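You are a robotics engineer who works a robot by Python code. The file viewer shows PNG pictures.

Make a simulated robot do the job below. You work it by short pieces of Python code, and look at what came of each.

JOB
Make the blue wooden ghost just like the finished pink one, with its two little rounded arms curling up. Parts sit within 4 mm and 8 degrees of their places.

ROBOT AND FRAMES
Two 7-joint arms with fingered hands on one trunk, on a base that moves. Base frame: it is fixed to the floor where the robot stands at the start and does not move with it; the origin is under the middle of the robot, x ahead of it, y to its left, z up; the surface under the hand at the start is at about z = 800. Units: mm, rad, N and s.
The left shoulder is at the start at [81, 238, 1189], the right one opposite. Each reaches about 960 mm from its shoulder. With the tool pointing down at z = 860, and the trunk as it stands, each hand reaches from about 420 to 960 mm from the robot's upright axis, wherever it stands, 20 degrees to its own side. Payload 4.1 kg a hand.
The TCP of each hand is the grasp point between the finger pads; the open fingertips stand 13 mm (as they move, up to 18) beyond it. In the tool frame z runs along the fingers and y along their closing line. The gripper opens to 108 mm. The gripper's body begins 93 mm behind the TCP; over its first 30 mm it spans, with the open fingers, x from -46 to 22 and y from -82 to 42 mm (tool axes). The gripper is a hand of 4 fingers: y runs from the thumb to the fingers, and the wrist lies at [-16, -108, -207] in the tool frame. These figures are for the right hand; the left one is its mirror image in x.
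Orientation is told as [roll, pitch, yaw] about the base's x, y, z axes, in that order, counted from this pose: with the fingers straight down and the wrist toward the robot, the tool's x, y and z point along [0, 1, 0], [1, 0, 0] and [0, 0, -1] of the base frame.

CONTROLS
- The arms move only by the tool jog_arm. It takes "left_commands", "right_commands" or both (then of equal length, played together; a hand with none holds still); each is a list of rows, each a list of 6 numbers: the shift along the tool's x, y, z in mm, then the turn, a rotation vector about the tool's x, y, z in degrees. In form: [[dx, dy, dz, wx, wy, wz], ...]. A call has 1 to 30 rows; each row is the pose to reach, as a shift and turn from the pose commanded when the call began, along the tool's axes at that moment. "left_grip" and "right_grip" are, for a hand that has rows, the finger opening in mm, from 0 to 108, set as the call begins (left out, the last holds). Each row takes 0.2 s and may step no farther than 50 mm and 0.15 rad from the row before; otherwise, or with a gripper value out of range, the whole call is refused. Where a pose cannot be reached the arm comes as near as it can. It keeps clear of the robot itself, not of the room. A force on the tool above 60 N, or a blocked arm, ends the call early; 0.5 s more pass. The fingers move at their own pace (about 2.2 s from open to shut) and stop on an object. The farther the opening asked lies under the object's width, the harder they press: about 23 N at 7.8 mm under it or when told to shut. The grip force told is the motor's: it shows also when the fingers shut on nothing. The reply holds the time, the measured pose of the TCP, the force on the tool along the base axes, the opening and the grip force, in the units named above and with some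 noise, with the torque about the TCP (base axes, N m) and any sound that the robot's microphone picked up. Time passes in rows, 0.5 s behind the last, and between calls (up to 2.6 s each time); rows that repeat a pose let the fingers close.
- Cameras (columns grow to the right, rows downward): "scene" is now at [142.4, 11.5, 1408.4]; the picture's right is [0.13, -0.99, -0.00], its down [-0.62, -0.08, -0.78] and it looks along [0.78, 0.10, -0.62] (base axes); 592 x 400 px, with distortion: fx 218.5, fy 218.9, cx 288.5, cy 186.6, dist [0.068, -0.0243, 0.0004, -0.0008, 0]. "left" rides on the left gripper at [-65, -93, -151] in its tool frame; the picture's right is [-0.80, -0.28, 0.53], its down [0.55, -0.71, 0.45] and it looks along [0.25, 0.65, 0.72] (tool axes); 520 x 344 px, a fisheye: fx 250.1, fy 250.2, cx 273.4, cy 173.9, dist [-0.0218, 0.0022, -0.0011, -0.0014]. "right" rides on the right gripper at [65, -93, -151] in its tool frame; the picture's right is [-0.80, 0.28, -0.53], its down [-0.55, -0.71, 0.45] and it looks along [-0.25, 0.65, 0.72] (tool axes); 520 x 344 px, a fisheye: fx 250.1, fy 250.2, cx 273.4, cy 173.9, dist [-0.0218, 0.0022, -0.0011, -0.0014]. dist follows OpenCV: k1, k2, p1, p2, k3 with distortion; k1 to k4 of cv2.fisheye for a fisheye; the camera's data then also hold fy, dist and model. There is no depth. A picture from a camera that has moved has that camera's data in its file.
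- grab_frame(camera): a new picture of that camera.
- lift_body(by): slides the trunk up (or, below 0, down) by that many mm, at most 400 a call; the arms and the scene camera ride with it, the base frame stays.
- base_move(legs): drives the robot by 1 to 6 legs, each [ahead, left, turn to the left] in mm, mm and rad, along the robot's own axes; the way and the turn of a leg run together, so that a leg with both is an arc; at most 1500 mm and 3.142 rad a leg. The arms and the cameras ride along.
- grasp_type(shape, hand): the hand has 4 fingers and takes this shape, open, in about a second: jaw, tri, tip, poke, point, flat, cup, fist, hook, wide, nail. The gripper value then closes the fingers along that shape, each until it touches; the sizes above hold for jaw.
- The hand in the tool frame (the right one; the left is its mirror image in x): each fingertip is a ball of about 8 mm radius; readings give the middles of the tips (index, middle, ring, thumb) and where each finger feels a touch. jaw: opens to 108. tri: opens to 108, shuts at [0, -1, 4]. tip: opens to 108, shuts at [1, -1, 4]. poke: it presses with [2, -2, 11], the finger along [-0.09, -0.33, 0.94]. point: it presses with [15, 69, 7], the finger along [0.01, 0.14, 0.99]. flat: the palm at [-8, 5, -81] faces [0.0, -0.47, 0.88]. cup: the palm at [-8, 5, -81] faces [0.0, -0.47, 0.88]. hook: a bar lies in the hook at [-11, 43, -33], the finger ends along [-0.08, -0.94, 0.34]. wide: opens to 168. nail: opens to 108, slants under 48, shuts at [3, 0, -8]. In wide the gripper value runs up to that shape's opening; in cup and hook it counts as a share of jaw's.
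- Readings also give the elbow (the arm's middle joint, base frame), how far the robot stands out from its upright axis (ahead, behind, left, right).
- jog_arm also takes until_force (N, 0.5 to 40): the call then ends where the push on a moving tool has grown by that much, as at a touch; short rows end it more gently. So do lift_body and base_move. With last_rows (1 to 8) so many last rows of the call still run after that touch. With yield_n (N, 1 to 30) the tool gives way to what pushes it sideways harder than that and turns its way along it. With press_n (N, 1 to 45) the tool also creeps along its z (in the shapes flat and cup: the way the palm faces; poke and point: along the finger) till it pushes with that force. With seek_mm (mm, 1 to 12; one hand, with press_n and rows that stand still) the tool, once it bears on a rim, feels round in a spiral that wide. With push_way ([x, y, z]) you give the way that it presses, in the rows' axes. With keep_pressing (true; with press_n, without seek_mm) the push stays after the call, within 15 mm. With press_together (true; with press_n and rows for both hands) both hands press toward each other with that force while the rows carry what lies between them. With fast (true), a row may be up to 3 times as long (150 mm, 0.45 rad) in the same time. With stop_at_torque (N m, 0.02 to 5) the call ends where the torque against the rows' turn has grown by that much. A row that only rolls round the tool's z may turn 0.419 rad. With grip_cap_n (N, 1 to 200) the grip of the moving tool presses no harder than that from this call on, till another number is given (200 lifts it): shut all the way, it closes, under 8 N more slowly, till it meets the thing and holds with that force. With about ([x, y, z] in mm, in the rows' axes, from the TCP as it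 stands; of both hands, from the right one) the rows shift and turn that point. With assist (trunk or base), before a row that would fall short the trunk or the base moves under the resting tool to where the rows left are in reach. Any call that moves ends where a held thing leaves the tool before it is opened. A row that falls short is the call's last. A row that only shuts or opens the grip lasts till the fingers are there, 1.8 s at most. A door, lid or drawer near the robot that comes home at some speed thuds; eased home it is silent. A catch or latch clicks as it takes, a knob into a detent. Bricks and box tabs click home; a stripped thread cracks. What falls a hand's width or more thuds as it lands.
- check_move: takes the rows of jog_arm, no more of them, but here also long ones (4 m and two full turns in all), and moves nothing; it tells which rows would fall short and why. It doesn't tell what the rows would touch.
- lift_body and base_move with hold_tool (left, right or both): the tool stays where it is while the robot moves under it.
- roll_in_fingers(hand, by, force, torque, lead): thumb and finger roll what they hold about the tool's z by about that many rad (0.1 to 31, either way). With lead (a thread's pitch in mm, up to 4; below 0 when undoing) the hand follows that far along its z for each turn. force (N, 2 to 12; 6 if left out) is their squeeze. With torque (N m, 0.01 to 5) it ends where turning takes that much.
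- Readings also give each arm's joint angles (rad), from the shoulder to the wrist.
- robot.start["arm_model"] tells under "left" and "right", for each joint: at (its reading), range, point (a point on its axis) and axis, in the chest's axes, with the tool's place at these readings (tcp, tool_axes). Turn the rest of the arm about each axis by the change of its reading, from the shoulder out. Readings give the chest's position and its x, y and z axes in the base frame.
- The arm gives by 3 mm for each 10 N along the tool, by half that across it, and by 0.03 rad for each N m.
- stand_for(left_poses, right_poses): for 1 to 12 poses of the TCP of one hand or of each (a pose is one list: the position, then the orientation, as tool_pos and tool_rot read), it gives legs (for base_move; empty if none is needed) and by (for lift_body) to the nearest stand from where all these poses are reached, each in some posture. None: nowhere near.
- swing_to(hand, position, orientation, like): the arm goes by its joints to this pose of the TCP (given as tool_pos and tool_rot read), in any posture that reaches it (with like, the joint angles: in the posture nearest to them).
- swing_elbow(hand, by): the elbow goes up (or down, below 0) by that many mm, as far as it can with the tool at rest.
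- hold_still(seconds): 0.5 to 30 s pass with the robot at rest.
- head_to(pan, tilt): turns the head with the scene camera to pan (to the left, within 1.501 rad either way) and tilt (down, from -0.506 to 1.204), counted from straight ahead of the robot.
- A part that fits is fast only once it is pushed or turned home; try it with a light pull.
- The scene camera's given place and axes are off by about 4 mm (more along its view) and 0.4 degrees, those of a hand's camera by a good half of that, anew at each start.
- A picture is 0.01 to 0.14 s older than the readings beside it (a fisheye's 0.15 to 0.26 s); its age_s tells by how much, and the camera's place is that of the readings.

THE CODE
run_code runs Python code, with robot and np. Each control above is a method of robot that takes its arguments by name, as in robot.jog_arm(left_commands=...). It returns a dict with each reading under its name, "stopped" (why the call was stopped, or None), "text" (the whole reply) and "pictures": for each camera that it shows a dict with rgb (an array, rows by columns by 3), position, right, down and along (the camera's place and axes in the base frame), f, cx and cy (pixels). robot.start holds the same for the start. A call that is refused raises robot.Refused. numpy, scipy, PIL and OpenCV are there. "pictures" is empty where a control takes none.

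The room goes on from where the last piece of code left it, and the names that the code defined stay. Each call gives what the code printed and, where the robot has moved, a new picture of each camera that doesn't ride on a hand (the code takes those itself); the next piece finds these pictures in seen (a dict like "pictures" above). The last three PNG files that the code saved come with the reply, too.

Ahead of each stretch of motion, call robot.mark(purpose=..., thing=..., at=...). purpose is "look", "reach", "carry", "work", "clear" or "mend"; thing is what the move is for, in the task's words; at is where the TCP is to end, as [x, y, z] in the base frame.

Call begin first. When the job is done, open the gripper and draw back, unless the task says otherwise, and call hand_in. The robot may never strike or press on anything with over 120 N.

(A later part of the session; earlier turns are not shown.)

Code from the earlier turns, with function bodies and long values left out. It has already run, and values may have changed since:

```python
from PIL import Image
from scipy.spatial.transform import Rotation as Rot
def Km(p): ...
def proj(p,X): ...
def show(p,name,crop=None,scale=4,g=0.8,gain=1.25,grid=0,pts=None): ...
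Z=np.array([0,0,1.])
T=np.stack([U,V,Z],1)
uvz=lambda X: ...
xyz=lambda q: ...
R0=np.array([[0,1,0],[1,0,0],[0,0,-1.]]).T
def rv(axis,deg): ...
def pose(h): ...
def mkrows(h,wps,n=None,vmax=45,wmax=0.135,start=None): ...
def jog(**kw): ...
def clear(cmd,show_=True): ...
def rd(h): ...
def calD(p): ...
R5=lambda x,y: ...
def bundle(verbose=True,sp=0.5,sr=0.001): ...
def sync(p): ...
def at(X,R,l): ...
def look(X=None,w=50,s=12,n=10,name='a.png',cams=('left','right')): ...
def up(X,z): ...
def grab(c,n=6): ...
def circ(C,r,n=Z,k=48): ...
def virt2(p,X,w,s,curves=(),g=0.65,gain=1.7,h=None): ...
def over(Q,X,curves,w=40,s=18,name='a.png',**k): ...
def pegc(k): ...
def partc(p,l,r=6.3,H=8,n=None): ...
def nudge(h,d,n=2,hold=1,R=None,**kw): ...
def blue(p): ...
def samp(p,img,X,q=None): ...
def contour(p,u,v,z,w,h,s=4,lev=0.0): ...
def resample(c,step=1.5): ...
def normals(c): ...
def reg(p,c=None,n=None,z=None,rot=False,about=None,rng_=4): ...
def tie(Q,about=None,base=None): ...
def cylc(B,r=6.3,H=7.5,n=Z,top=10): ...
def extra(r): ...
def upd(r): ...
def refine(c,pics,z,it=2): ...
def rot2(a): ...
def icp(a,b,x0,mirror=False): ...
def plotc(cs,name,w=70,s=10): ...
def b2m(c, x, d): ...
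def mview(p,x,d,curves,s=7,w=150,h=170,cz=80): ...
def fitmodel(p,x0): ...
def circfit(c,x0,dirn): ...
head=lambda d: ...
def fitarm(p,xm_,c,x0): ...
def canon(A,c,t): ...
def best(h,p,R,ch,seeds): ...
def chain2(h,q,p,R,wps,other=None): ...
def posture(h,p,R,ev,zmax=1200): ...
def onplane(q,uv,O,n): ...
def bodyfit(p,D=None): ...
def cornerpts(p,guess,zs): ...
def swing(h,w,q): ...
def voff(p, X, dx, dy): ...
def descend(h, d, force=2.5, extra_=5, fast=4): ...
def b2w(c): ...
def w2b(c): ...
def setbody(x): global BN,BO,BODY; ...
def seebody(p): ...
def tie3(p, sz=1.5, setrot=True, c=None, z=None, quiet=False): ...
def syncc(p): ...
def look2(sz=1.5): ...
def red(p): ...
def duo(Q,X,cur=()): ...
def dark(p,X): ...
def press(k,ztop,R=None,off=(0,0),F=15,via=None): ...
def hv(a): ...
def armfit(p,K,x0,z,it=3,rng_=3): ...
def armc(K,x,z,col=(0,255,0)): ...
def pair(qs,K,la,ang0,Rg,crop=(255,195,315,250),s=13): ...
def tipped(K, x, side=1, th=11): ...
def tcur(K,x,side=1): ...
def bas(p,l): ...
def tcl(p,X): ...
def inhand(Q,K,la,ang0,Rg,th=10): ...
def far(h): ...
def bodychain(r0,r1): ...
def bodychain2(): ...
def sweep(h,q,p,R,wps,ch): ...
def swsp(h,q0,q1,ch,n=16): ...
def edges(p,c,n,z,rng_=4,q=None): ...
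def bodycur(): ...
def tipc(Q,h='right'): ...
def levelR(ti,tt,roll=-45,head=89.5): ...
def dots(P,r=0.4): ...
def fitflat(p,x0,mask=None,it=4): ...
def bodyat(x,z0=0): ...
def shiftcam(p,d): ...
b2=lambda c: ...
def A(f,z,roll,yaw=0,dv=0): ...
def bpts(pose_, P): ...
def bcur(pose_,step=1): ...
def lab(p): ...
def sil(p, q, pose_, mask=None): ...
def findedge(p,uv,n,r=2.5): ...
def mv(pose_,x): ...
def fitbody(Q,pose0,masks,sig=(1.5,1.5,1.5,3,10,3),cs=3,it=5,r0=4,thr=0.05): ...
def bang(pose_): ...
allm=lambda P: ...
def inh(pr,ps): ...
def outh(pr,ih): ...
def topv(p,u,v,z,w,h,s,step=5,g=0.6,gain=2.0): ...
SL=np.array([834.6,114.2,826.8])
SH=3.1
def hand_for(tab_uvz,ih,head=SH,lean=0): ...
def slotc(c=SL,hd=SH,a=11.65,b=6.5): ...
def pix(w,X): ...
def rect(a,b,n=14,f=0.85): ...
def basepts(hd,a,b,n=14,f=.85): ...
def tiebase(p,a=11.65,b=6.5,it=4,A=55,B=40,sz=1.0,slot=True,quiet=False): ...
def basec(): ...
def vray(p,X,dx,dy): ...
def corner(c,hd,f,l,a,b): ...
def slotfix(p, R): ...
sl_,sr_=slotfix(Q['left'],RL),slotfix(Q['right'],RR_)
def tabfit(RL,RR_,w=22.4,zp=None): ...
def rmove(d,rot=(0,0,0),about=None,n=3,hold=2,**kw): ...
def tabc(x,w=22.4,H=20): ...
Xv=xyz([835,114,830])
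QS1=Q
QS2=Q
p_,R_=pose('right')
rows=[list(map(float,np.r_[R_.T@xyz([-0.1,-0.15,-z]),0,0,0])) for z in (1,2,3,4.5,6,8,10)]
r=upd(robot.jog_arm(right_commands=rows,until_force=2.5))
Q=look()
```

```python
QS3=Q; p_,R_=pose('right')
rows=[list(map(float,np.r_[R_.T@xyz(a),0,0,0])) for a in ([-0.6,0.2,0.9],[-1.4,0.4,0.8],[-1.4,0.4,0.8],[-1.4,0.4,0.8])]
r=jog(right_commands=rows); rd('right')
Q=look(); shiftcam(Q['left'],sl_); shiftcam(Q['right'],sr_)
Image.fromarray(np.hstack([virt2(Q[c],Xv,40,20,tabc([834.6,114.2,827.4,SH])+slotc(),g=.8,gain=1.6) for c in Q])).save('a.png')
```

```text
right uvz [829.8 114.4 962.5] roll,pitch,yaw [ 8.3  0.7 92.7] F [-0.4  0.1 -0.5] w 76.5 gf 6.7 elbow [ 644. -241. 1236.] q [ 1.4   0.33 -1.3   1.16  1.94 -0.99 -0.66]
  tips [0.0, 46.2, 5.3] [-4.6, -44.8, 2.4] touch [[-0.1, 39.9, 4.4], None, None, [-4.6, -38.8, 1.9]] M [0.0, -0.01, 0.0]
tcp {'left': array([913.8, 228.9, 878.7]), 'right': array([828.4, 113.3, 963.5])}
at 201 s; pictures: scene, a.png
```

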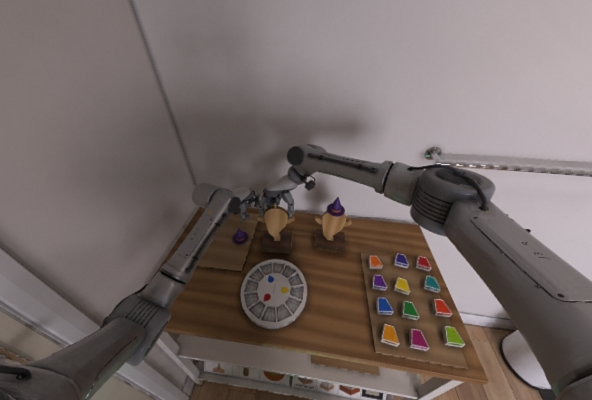

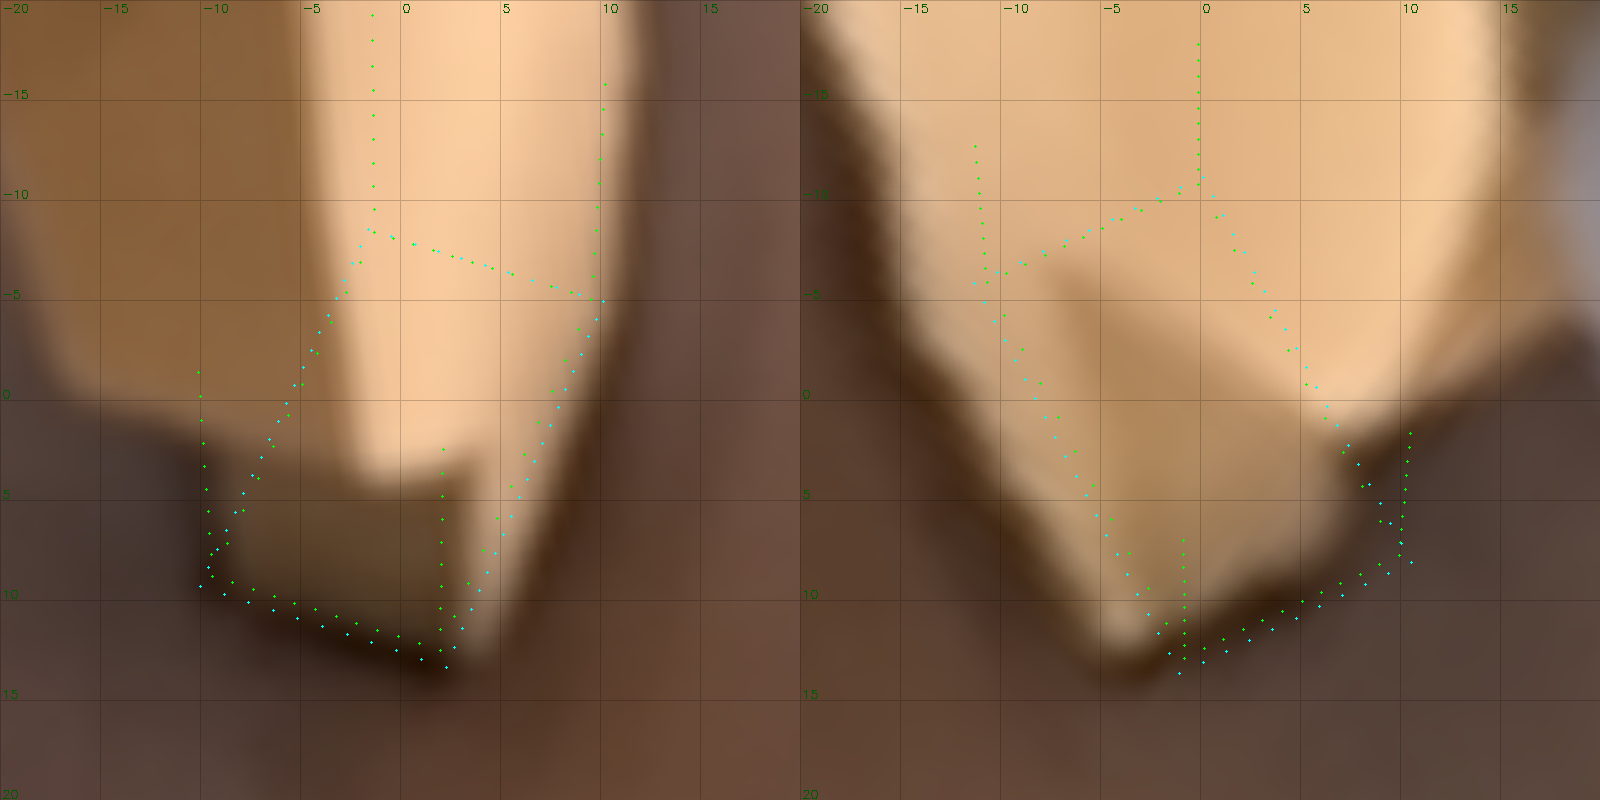

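```python
QS4=Q
uv=proj(calD(Q['right']),xyz([834,104,835]))[0]; print(uv)
x0,y0=int(uv[0])-22,int(uv[1])-30; ims=[]
for q_ in (QS1,QS2,QS3,QS4):
    show(q_['right'],'t.png',(x0,y0,x0+40,y0+46),10,g=.8,gain=1.5); im=np.array(Image.open('t.png')); im[::50,:]=(0,90,0); im[:,::50]=(0,90,0); ims.append(im)
    p=q_['right']; print(uvz(p['tcp']).round(2),Rot.from_matrix(T.T@p['R']@R0.T).as_euler('xyz',degrees=True).round(2),'tab by readings',uvz(p['tcp']+p['R']@(QS1['right']['R'].T@(xyz([835.5,115.2,831.8])-QS1['right']['tcp']))).round(2)-SL)
Image.fromarray(np.hstack(ims)).save('a.png')
```

```text
[227.01 270.75]
[830.6  112.56 968.85] [ 8.04 -0.76 90.65] tab by readings [0.9 1.  5. ]
[830.25 111.55 965.02] [ 8.12 -0.54 92.62] tab by readings [ 0.28 -0.39  1.15]
[831.22 111.5  962.75] [ 8.15 -0.45 92.64] tab by readings [ 1.19 -0.65 -1.13]
[828.44 113.27 963.53] [ 8.2  -0.52 92.66] tab by readings [-1.72  1.29 -0.35]
at 201 s; pictures: t.png, a.png
```

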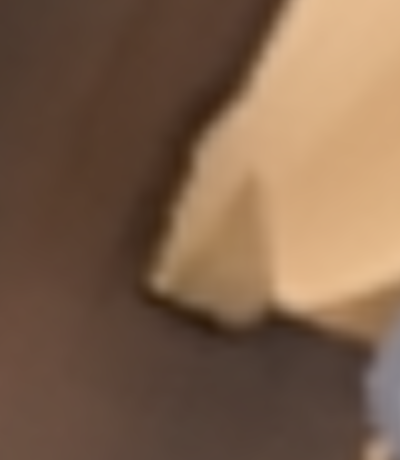

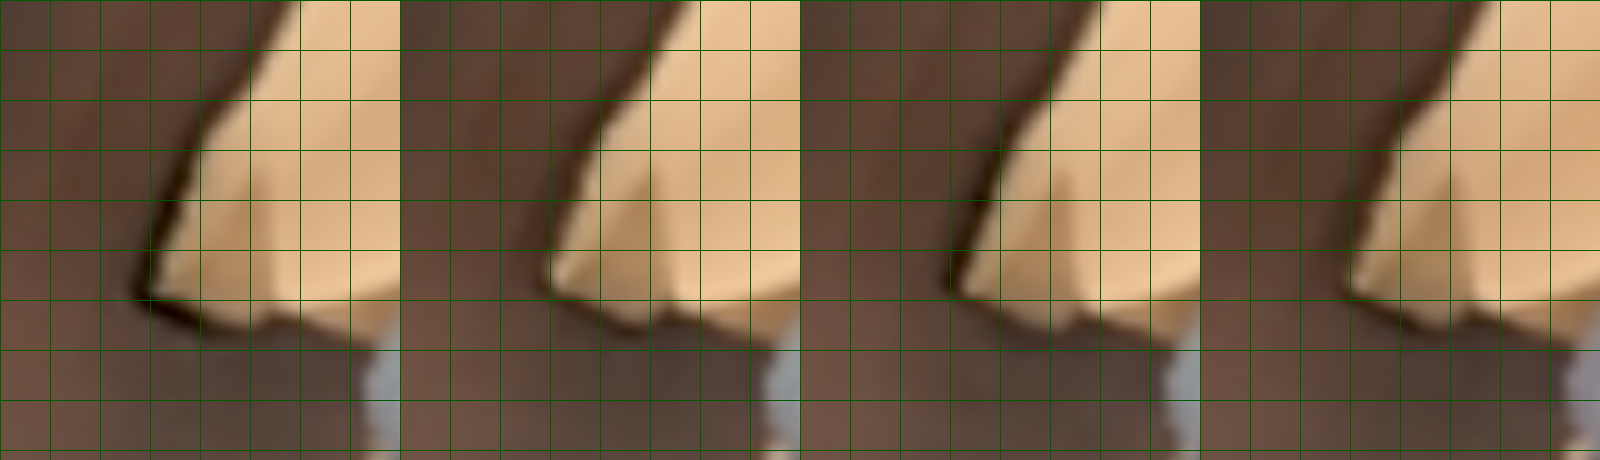

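```python
p_,R_=pose('right'); LT=R_.T@(xyz(SL+[-2.0,1.4,0.2])-p_); RV=R_.copy()   # tab end in the tool frame; RV: hand with the body upright
ea,eb=xyz([*hv(3.4),0]),xyz([*hv(93.4),0])
def TP(a,b,z,phi=0,psi=0): return at(xyz(SL)+ea*a+eb*b+Z*z,rv(eb,-phi)@rv(ea,-psi)@RV,LT)
WPt=[TP(-1.5,1,3,1.5,1),TP(2.0,-1.6,3.8,6.5,3.7),TP(2.6,-2.0,2.2,7,4),TP(2.6,-2.0,0.5,7,4)]
rows=[mkrows('right',[w],n=1)[0] for w in [WPt[0],TP(0.3,-0.3,3.8,4,2.4)]+WPt[1:]]; rows+=[rows[-1]]
print(clear({'right_commands':rows}))
r=upd(robot.jog_arm(right_commands=rows,until_force=1.5)); print(r['stopped']); rd('right')
def lookslot():
    Q=look(); shiftcam(Q['left'],sl_); shiftcam(Q['right'],sr_); p=Q['right']; X=p['tcp']+p['R']@LT; print('tab by readings',(uvz(X)-SL).round(2))
    M=p['R']@RV.T; P,_=rect(11.2,6,12,1); B=X+(P[:,:1]*ea+P[:,1:]*eb)@M.T; E=np.array([X+M@(ea*6*f+eb*11.2*l+Z*h) for f in(1,-1) for l in(1,-1) for h in range(0,20,2)])
    Image.fromarray(np.hstack([virt2(Q[c],Xv,40,20,[(np.r_[B,E],(0,255,0))]+slotc(),g=.8,gain=1.6) for c in Q])).save('a.png'); return Q
Q=lookslot()
```

```text
right 6 rows {'lwall': (345, 'fing', 3), 'bwall': (111, 'wrist', 0), 'table': (198, 'fing', 4), 'lever': (515, 'fing', 5), 'model': (58, 'hand', 0)} maxerr 0.0 0.0 q [ 1.44  0.37 -1.42  1.33  1.79 -0.86 -0.49] elbow [ 648. -250. 1254.]
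arms (np.float64(30.86636848978459), 'cam', 'fing', 4)
58
None
right uvz [816.4 117.6 962.4] roll,pitch,yaw [ 0.9 -3.4 92.5] F [-0.1  1.  -1.4] w 76.5 gf 6.7 elbow [ 646. -257. 1255.] q [ 1.44  0.38 -1.42  1.37  1.77 -0.86 -0.47]
  tips [0.0, 46.2, 5.3] [-4.6, -44.8, 2.4] touch [[-0.5, 40.5, 4.2], None, None, [-4.9, -39.3, 2.5]] M [0.04, -0.01, 0.0]
tcp {'left': array([914. , 228.9, 878.6]), 'right': array([815.7, 115.7, 963.1])}
tab by readings [ 2.87 -4.71  1.59]
at 203 s; pictures: scene, a.png
```

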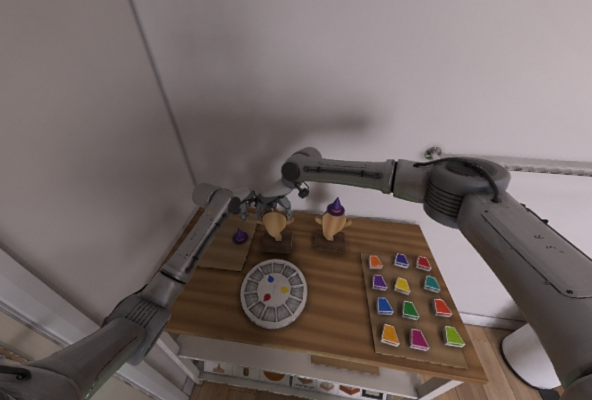

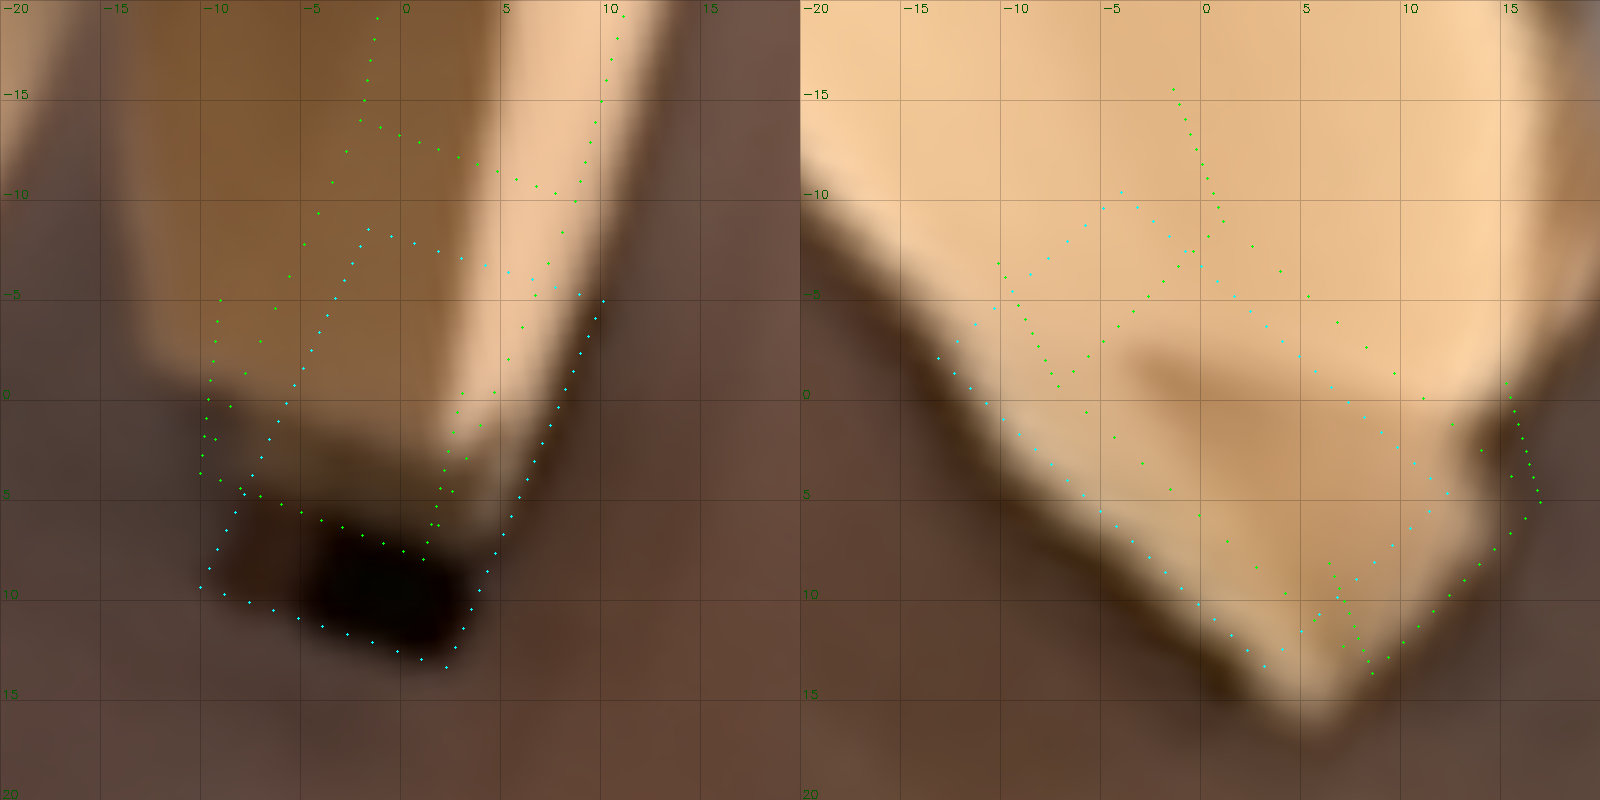

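```python
def rrows(pts):
    p_,R_=pose('right'); return [list(map(float,np.r_[R_.T@(ea*a+eb*b+Z*z),0,0,0])) for a,b,z in pts]
r=upd(robot.jog_arm(right_commands=rrows([(1.5,1,-0.3),(1.6,1.8,-1.2),(0.8,3.8,-1.4),(-0.6,5.4,-1.5),(-1.2,5.9,-1.7),(-1.2,5.9,-1.7)]),until_force=2)); print(r['stopped']); rd('right')
Q=lookslot()
```

```text
stopped in row 4 (right hand): the force on the tool changed by as much as was asked; the commanded pose now lies on the row's line, as far along as the tool got
right uvz [818.7 121.1 960.9] roll,pitch,yaw [ 0.9 -3.4 92.5] F [ 0.8 -1.1  1.4] w 76.5 gf 6.4 elbow [ 645. -250. 1251.] q [ 1.44  0.37 -1.41  1.34  1.77 -0.87 -0.48]
  tips [0.0, 46.2, 5.3] [-4.6, -44.8, 2.4] touch [[0.6, 39.7, 4.3], None, None, [-5.1, -39.5, 2.0]] M [0.0, 0.01, 0.0]
tcp {'left': array([913.9, 228.9, 878.5]), 'right': array([819.2, 118.8, 962.5])}
tab by readings [ 6.46 -1.83  0.97]
at 204 s; pictures: scene, a.png
```

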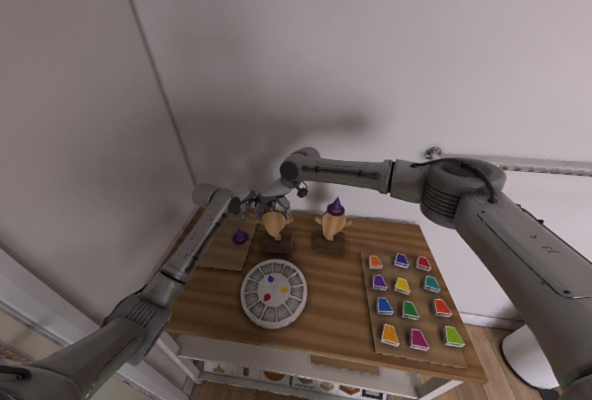

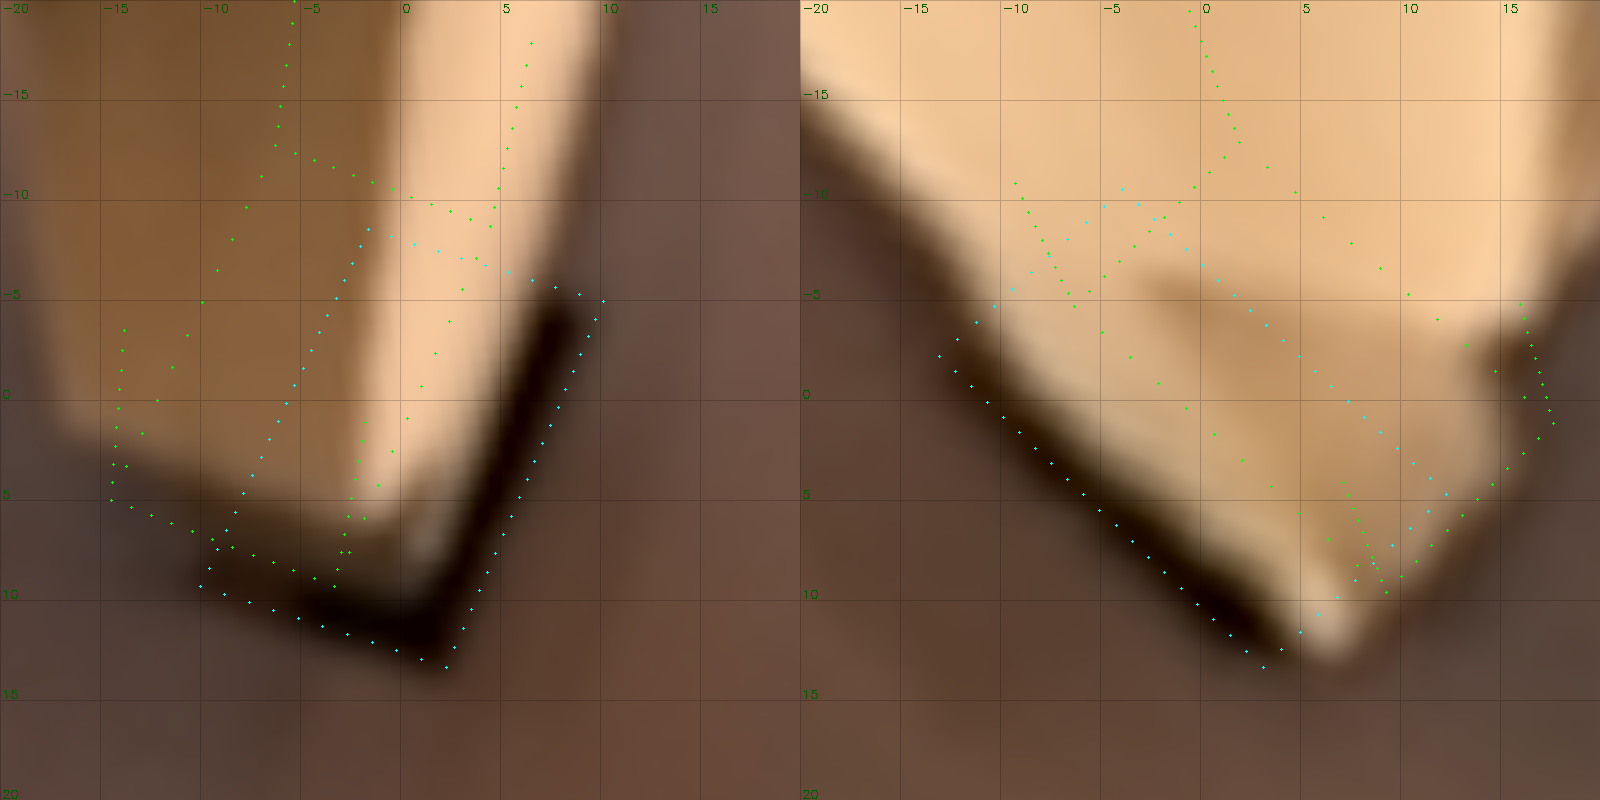

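```python
r=upd(robot.jog_arm(right_commands=rrows([(-1.5,0.8,0.6),(-3,1.6,0.7),(-4,2.0,0.4),(-4.5,2.1,0.0),(-4.5,2.1,0.0)]),until_force=3)); print(r['stopped']); rd('right')
Q=lookslot()
```

```text
None
right uvz [814.  121.4 960.4] roll,pitch,yaw [ 0.9 -3.4 92.5] F [-0.3 -0.4 -0.9] w 76.5 gf 7.1 elbow [ 647. -252. 1253.] q [ 1.44  0.37 -1.42  1.36  1.76 -0.86 -0.46]
  tips [0.0, 46.2, 5.3] [-4.6, -44.8, 2.4] touch [[0.6, 39.9, 4.3], None, None, [-5.0, -38.5, 1.7]] M [-0.03, 0.01, 0.01]
tcp {'left': array([913.9, 228.9, 878.6]), 'right': array([814.7, 121.3, 961.8])}
tab by readings [2.03 0.61 0.3 ]
at 205 s; pictures: scene, a.png
```

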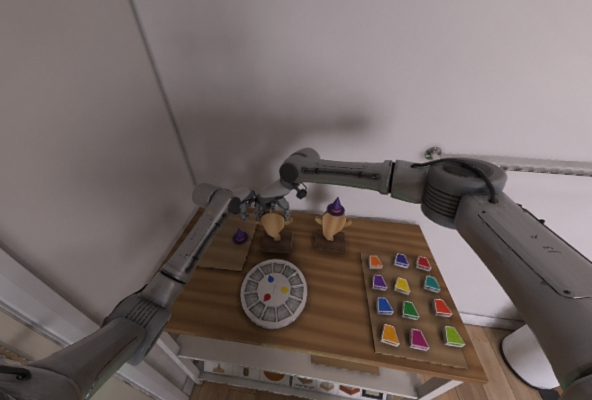

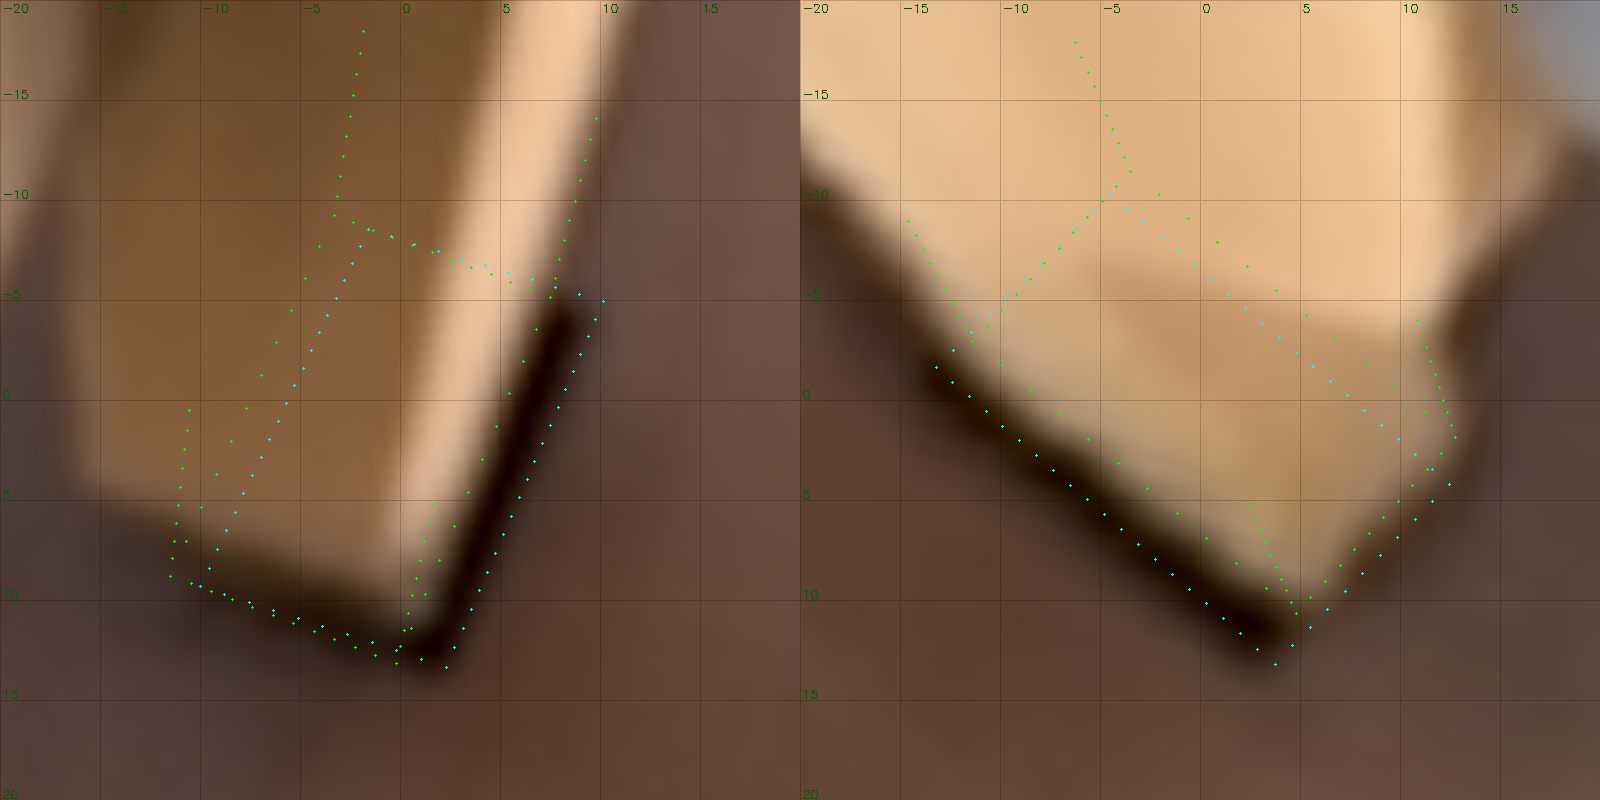

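```python
r=upd(robot.jog_arm(right_commands=rrows([(-2,0,0.2),(-3.8,0.1,0.1),(-5,0.3,-0.4),(-5.6,0.5,-1.6),(-5.8,0.6,-3),(-5.8,0.6,-4.5)]),until_force=2.5)); print(r['stopped']); rd('right')
Q=lookslot()
```

```text
stopped in row 6 (right hand): the force on the tool changed by as much as was asked; the commanded pose now lies on the row's line, as far along as the tool got
right uvz [809.  123.3 959.1] roll,pitch,yaw [ 1.1 -3.3 92.4] F [-0.5  0.   0.2] w 75.2 gf 6.8 elbow [ 645. -256. 1253.] q [ 1.43  0.38 -1.42  1.39  1.74 -0.84 -0.43]
  tips [-0.1, 45.0, 4.1] [-4.6, -44.8, 2.4] touch [[-0.1, 39.7, 4.2], None, None, [-5.0, -40.5, 1.2]] M [0.02, 0.0, 0.04]
tcp {'left': array([913.9, 228.8, 878.7]), 'right': array([808.1, 122.2, 958.5])}
tab by readings [-4.84  1.8  -3.07]
at 207 s; pictures: scene, a.png
```

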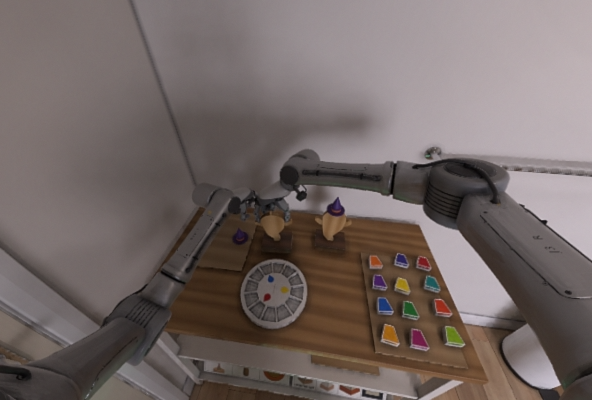

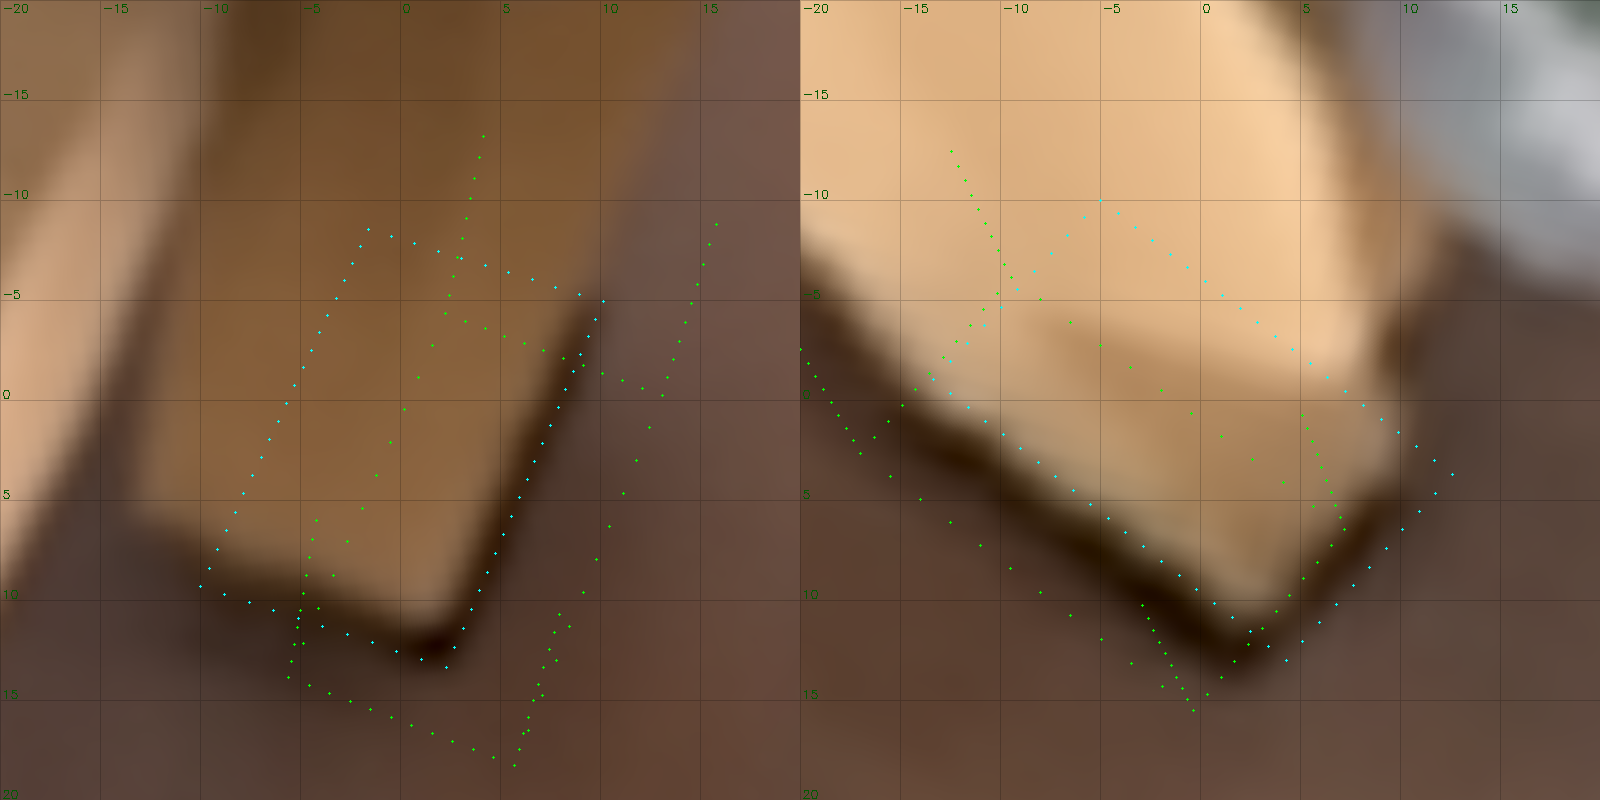

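```python
QS5=Q
r=jog(right_commands=rrows([(0,-0.3,0.8),(0,-0.5,1.4),(0,-0.5,1.4),(0,-0.5,1.4),(0,-0.5,1.4)])); rd('right'); print(r['text'][:600])
Q=lookslot()
Image.fromarray(np.hstack([virt2(Q[c],xyz([830,114,850]),130,6,basec()) for c in Q])).save('b.png')
```

```text
right uvz [807.4 122.7 958.5] roll,pitch,yaw [ 1.  -3.4 92.4] F [-0.2 -0.1  0.5] w 75.2 gf 6.8 elbow [ 648. -255. 1251.] q [ 1.44  0.38 -1.42  1.4   1.74 -0.85 -0.43]
  tips [-0.1, 45.0, 4.1] [-4.6, -44.8, 2.4] touch [[-0.3, 39.3, 4.5], None, None, [-5.4, -39.8, 2.5]] M [0.0, -0.02, 0.0]
t: 208.6
left_tool_pos: [940.7, 65.5, 877.8]
left_tool_rot: [-0.105, -0.193, -0.522]
left_wrist_force: [-0.7, 0.6, -0.1]
left_mean force: [-0.19, -0.01, 0.18]
left_moment: [0.02, -0.03, 0.02]
left_gripper_width: 40.0
left_grasp_force: 0.1
left_shape: nail
left_fingertips: [[-1.2, 28.1, -6.6], [10.3, -3.5, -51.1], [26.9, -7.9, -59.8], [1.0, -28.2, -9.8]]
left_joint angles: [0.475, 0.363, -0.195, 1.562, 0.572, -1.087, 0.01]
left_elbow: [509.7, 259.4, 977.4]
right_tool_pos: [816.4, -19.4, 958.5]
right_tool_rot: [0.017, 0.059, 1.439]
right_wrist_force: [-0.2, -0.1, 0.5]
right_mean force: [-0.22, 0
tcp {'left': array([913.9, 228.9, 878.5]), 'right': array([808.8, 121.5, 960.7])}
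tab by readings [-4.05  0.68 -0.78]
at 209 s; pictures: scene, a.png, b.png
```

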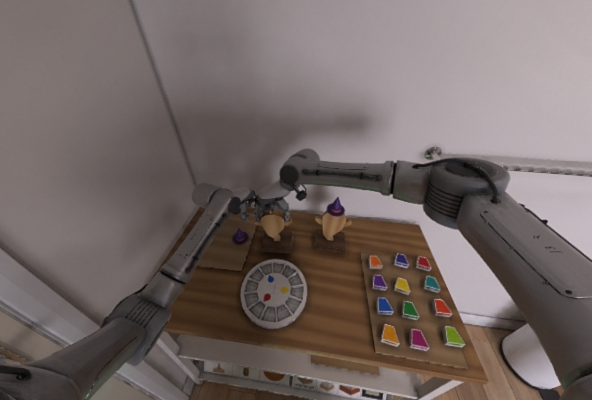

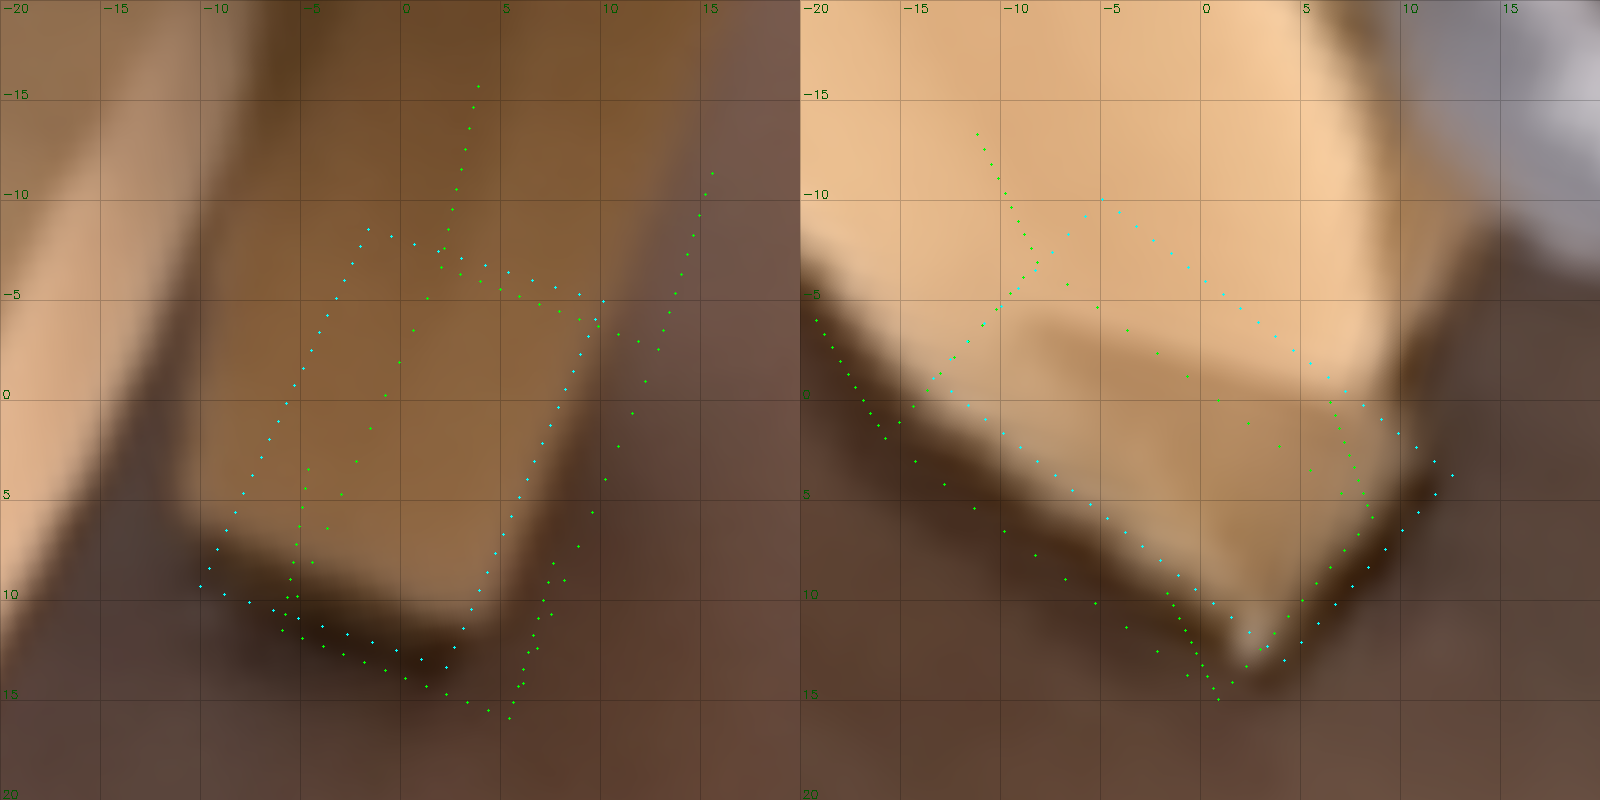

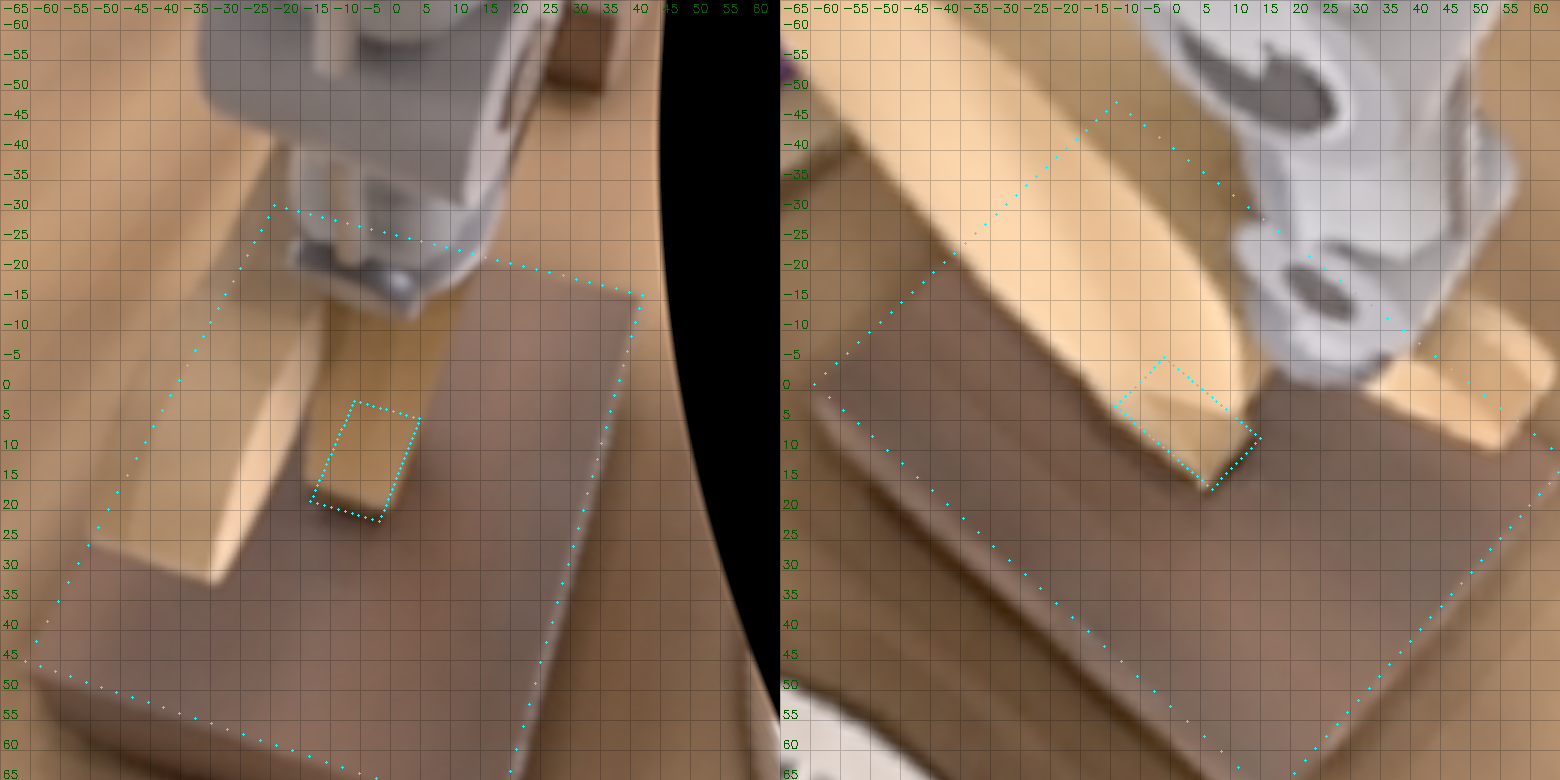

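```python
r=upd(robot.jog_arm(right_commands=rrows([(0,0,-1.2),(0.3,0,-2.5),(1,-0.2,-3.8),(2,-0.5,-5),(2,-0.5,-5)]),until_force=2.5)); print(r['stopped']); rd('right'); print(r.get('right_mean force'))
Q=lookslot()
```

```text
None
right uvz [811.1 122.4 956.3] roll,pitch,yaw [ 0.9 -3.3 92.5] F [-0.4  1.5  1.8] w 75.1 gf 6.7 elbow [ 648. -257. 1249.] q [ 1.43  0.38 -1.42  1.38  1.75 -0.85 -0.45]
  tips [-0.1, 45.0, 4.1] [-4.6, -44.8, 2.4] touch [[-0.5, 40.0, 3.8], None, None, [-5.2, -40.6, 2.1]] M [0.04, 0.03, 0.0]
None
tcp {'left': array([913.8, 229. , 878.6]), 'right': array([810.8, 120.7, 958.6])}
tab by readings [-1.86  0.33 -2.87]
at 210 s; pictures: scene, a.png
```

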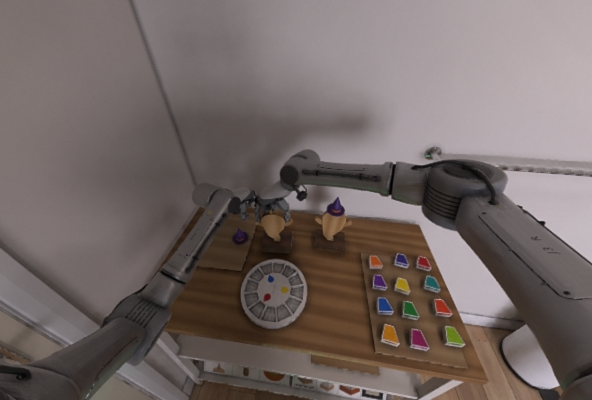

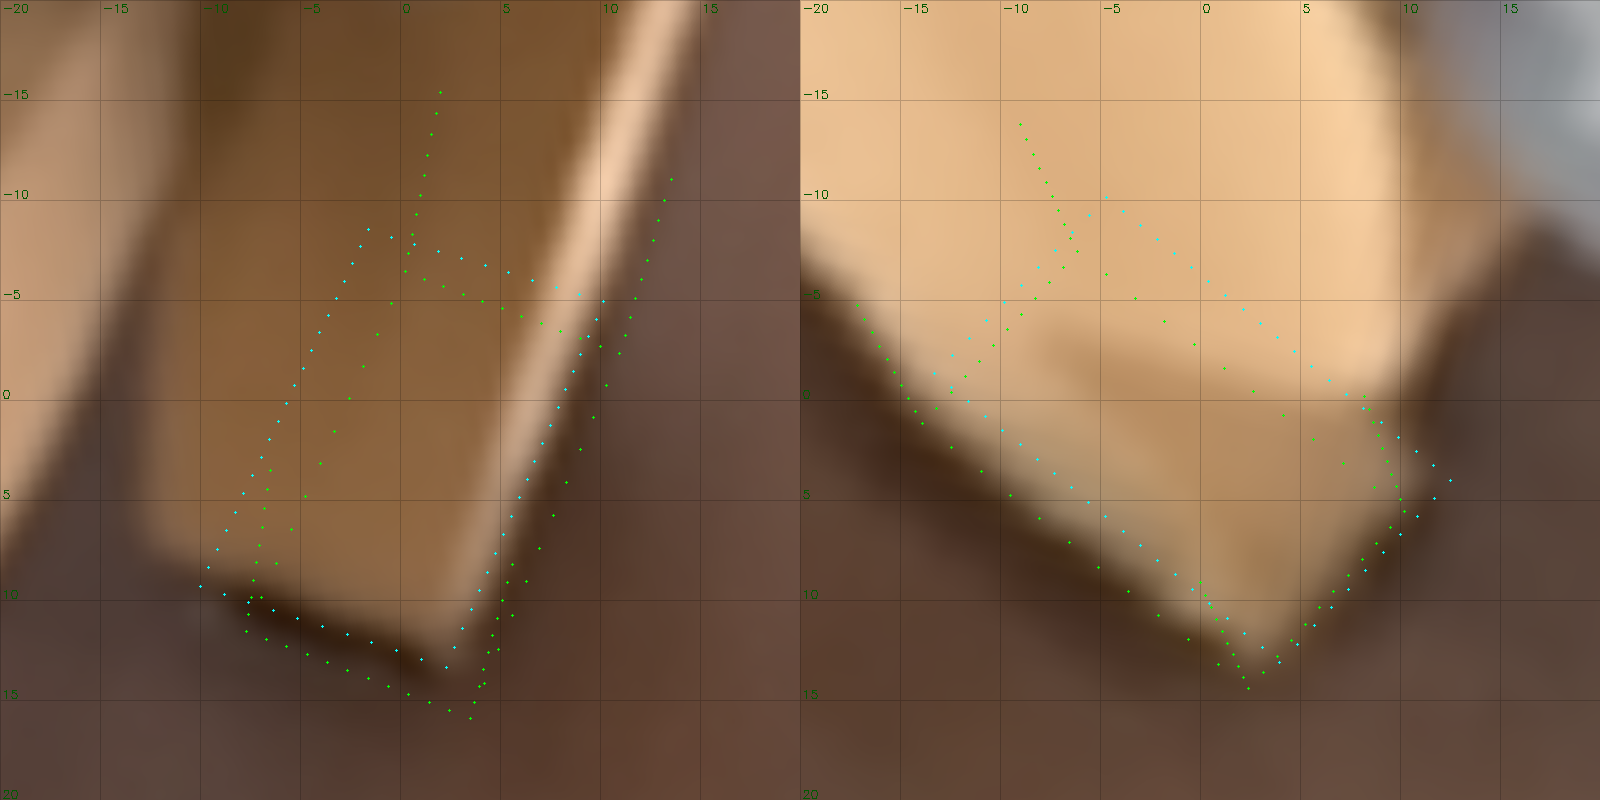

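```python
QS6=Q
r=jog(right_commands=rrows([(0,0.8,1.8),(-0.3,1.8,2.6),(-0.5,2.4,2.4),(-0.5,2.4,2.4),(-0.5,2.4,2.4)])); rd('right'); print([l for l in r['text'].split('\n') if 'right_mean' in l])
Q=lookslot()
```

```text
right uvz [810.4 124.1 957.1] roll,pitch,yaw [ 0.9 -3.6 92.4] F [-0.2 -1.3 -0.2] w 75.2 gf 7.1 elbow [ 644. -254. 1250.] q [ 1.43  0.37 -1.42  1.38  1.74 -0.85 -0.44]
  tips [-0.1, 45.0, 4.1] [-4.6, -44.8, 2.4] touch [[0.3, 40.6, 4.5], None, None, [-4.8, -40.3, 1.6]] M [-0.1, -0.02, -0.02]
['right_mean force: [-0.2, -0.88, -0.89]']
tcp {'left': array([913.9, 228.9, 878.5]), 'right': array([809.8, 123.1, 959.1])}
tab by readings [-2.97  2.1  -2.39]
at 212 s; pictures: scene, a.png
```

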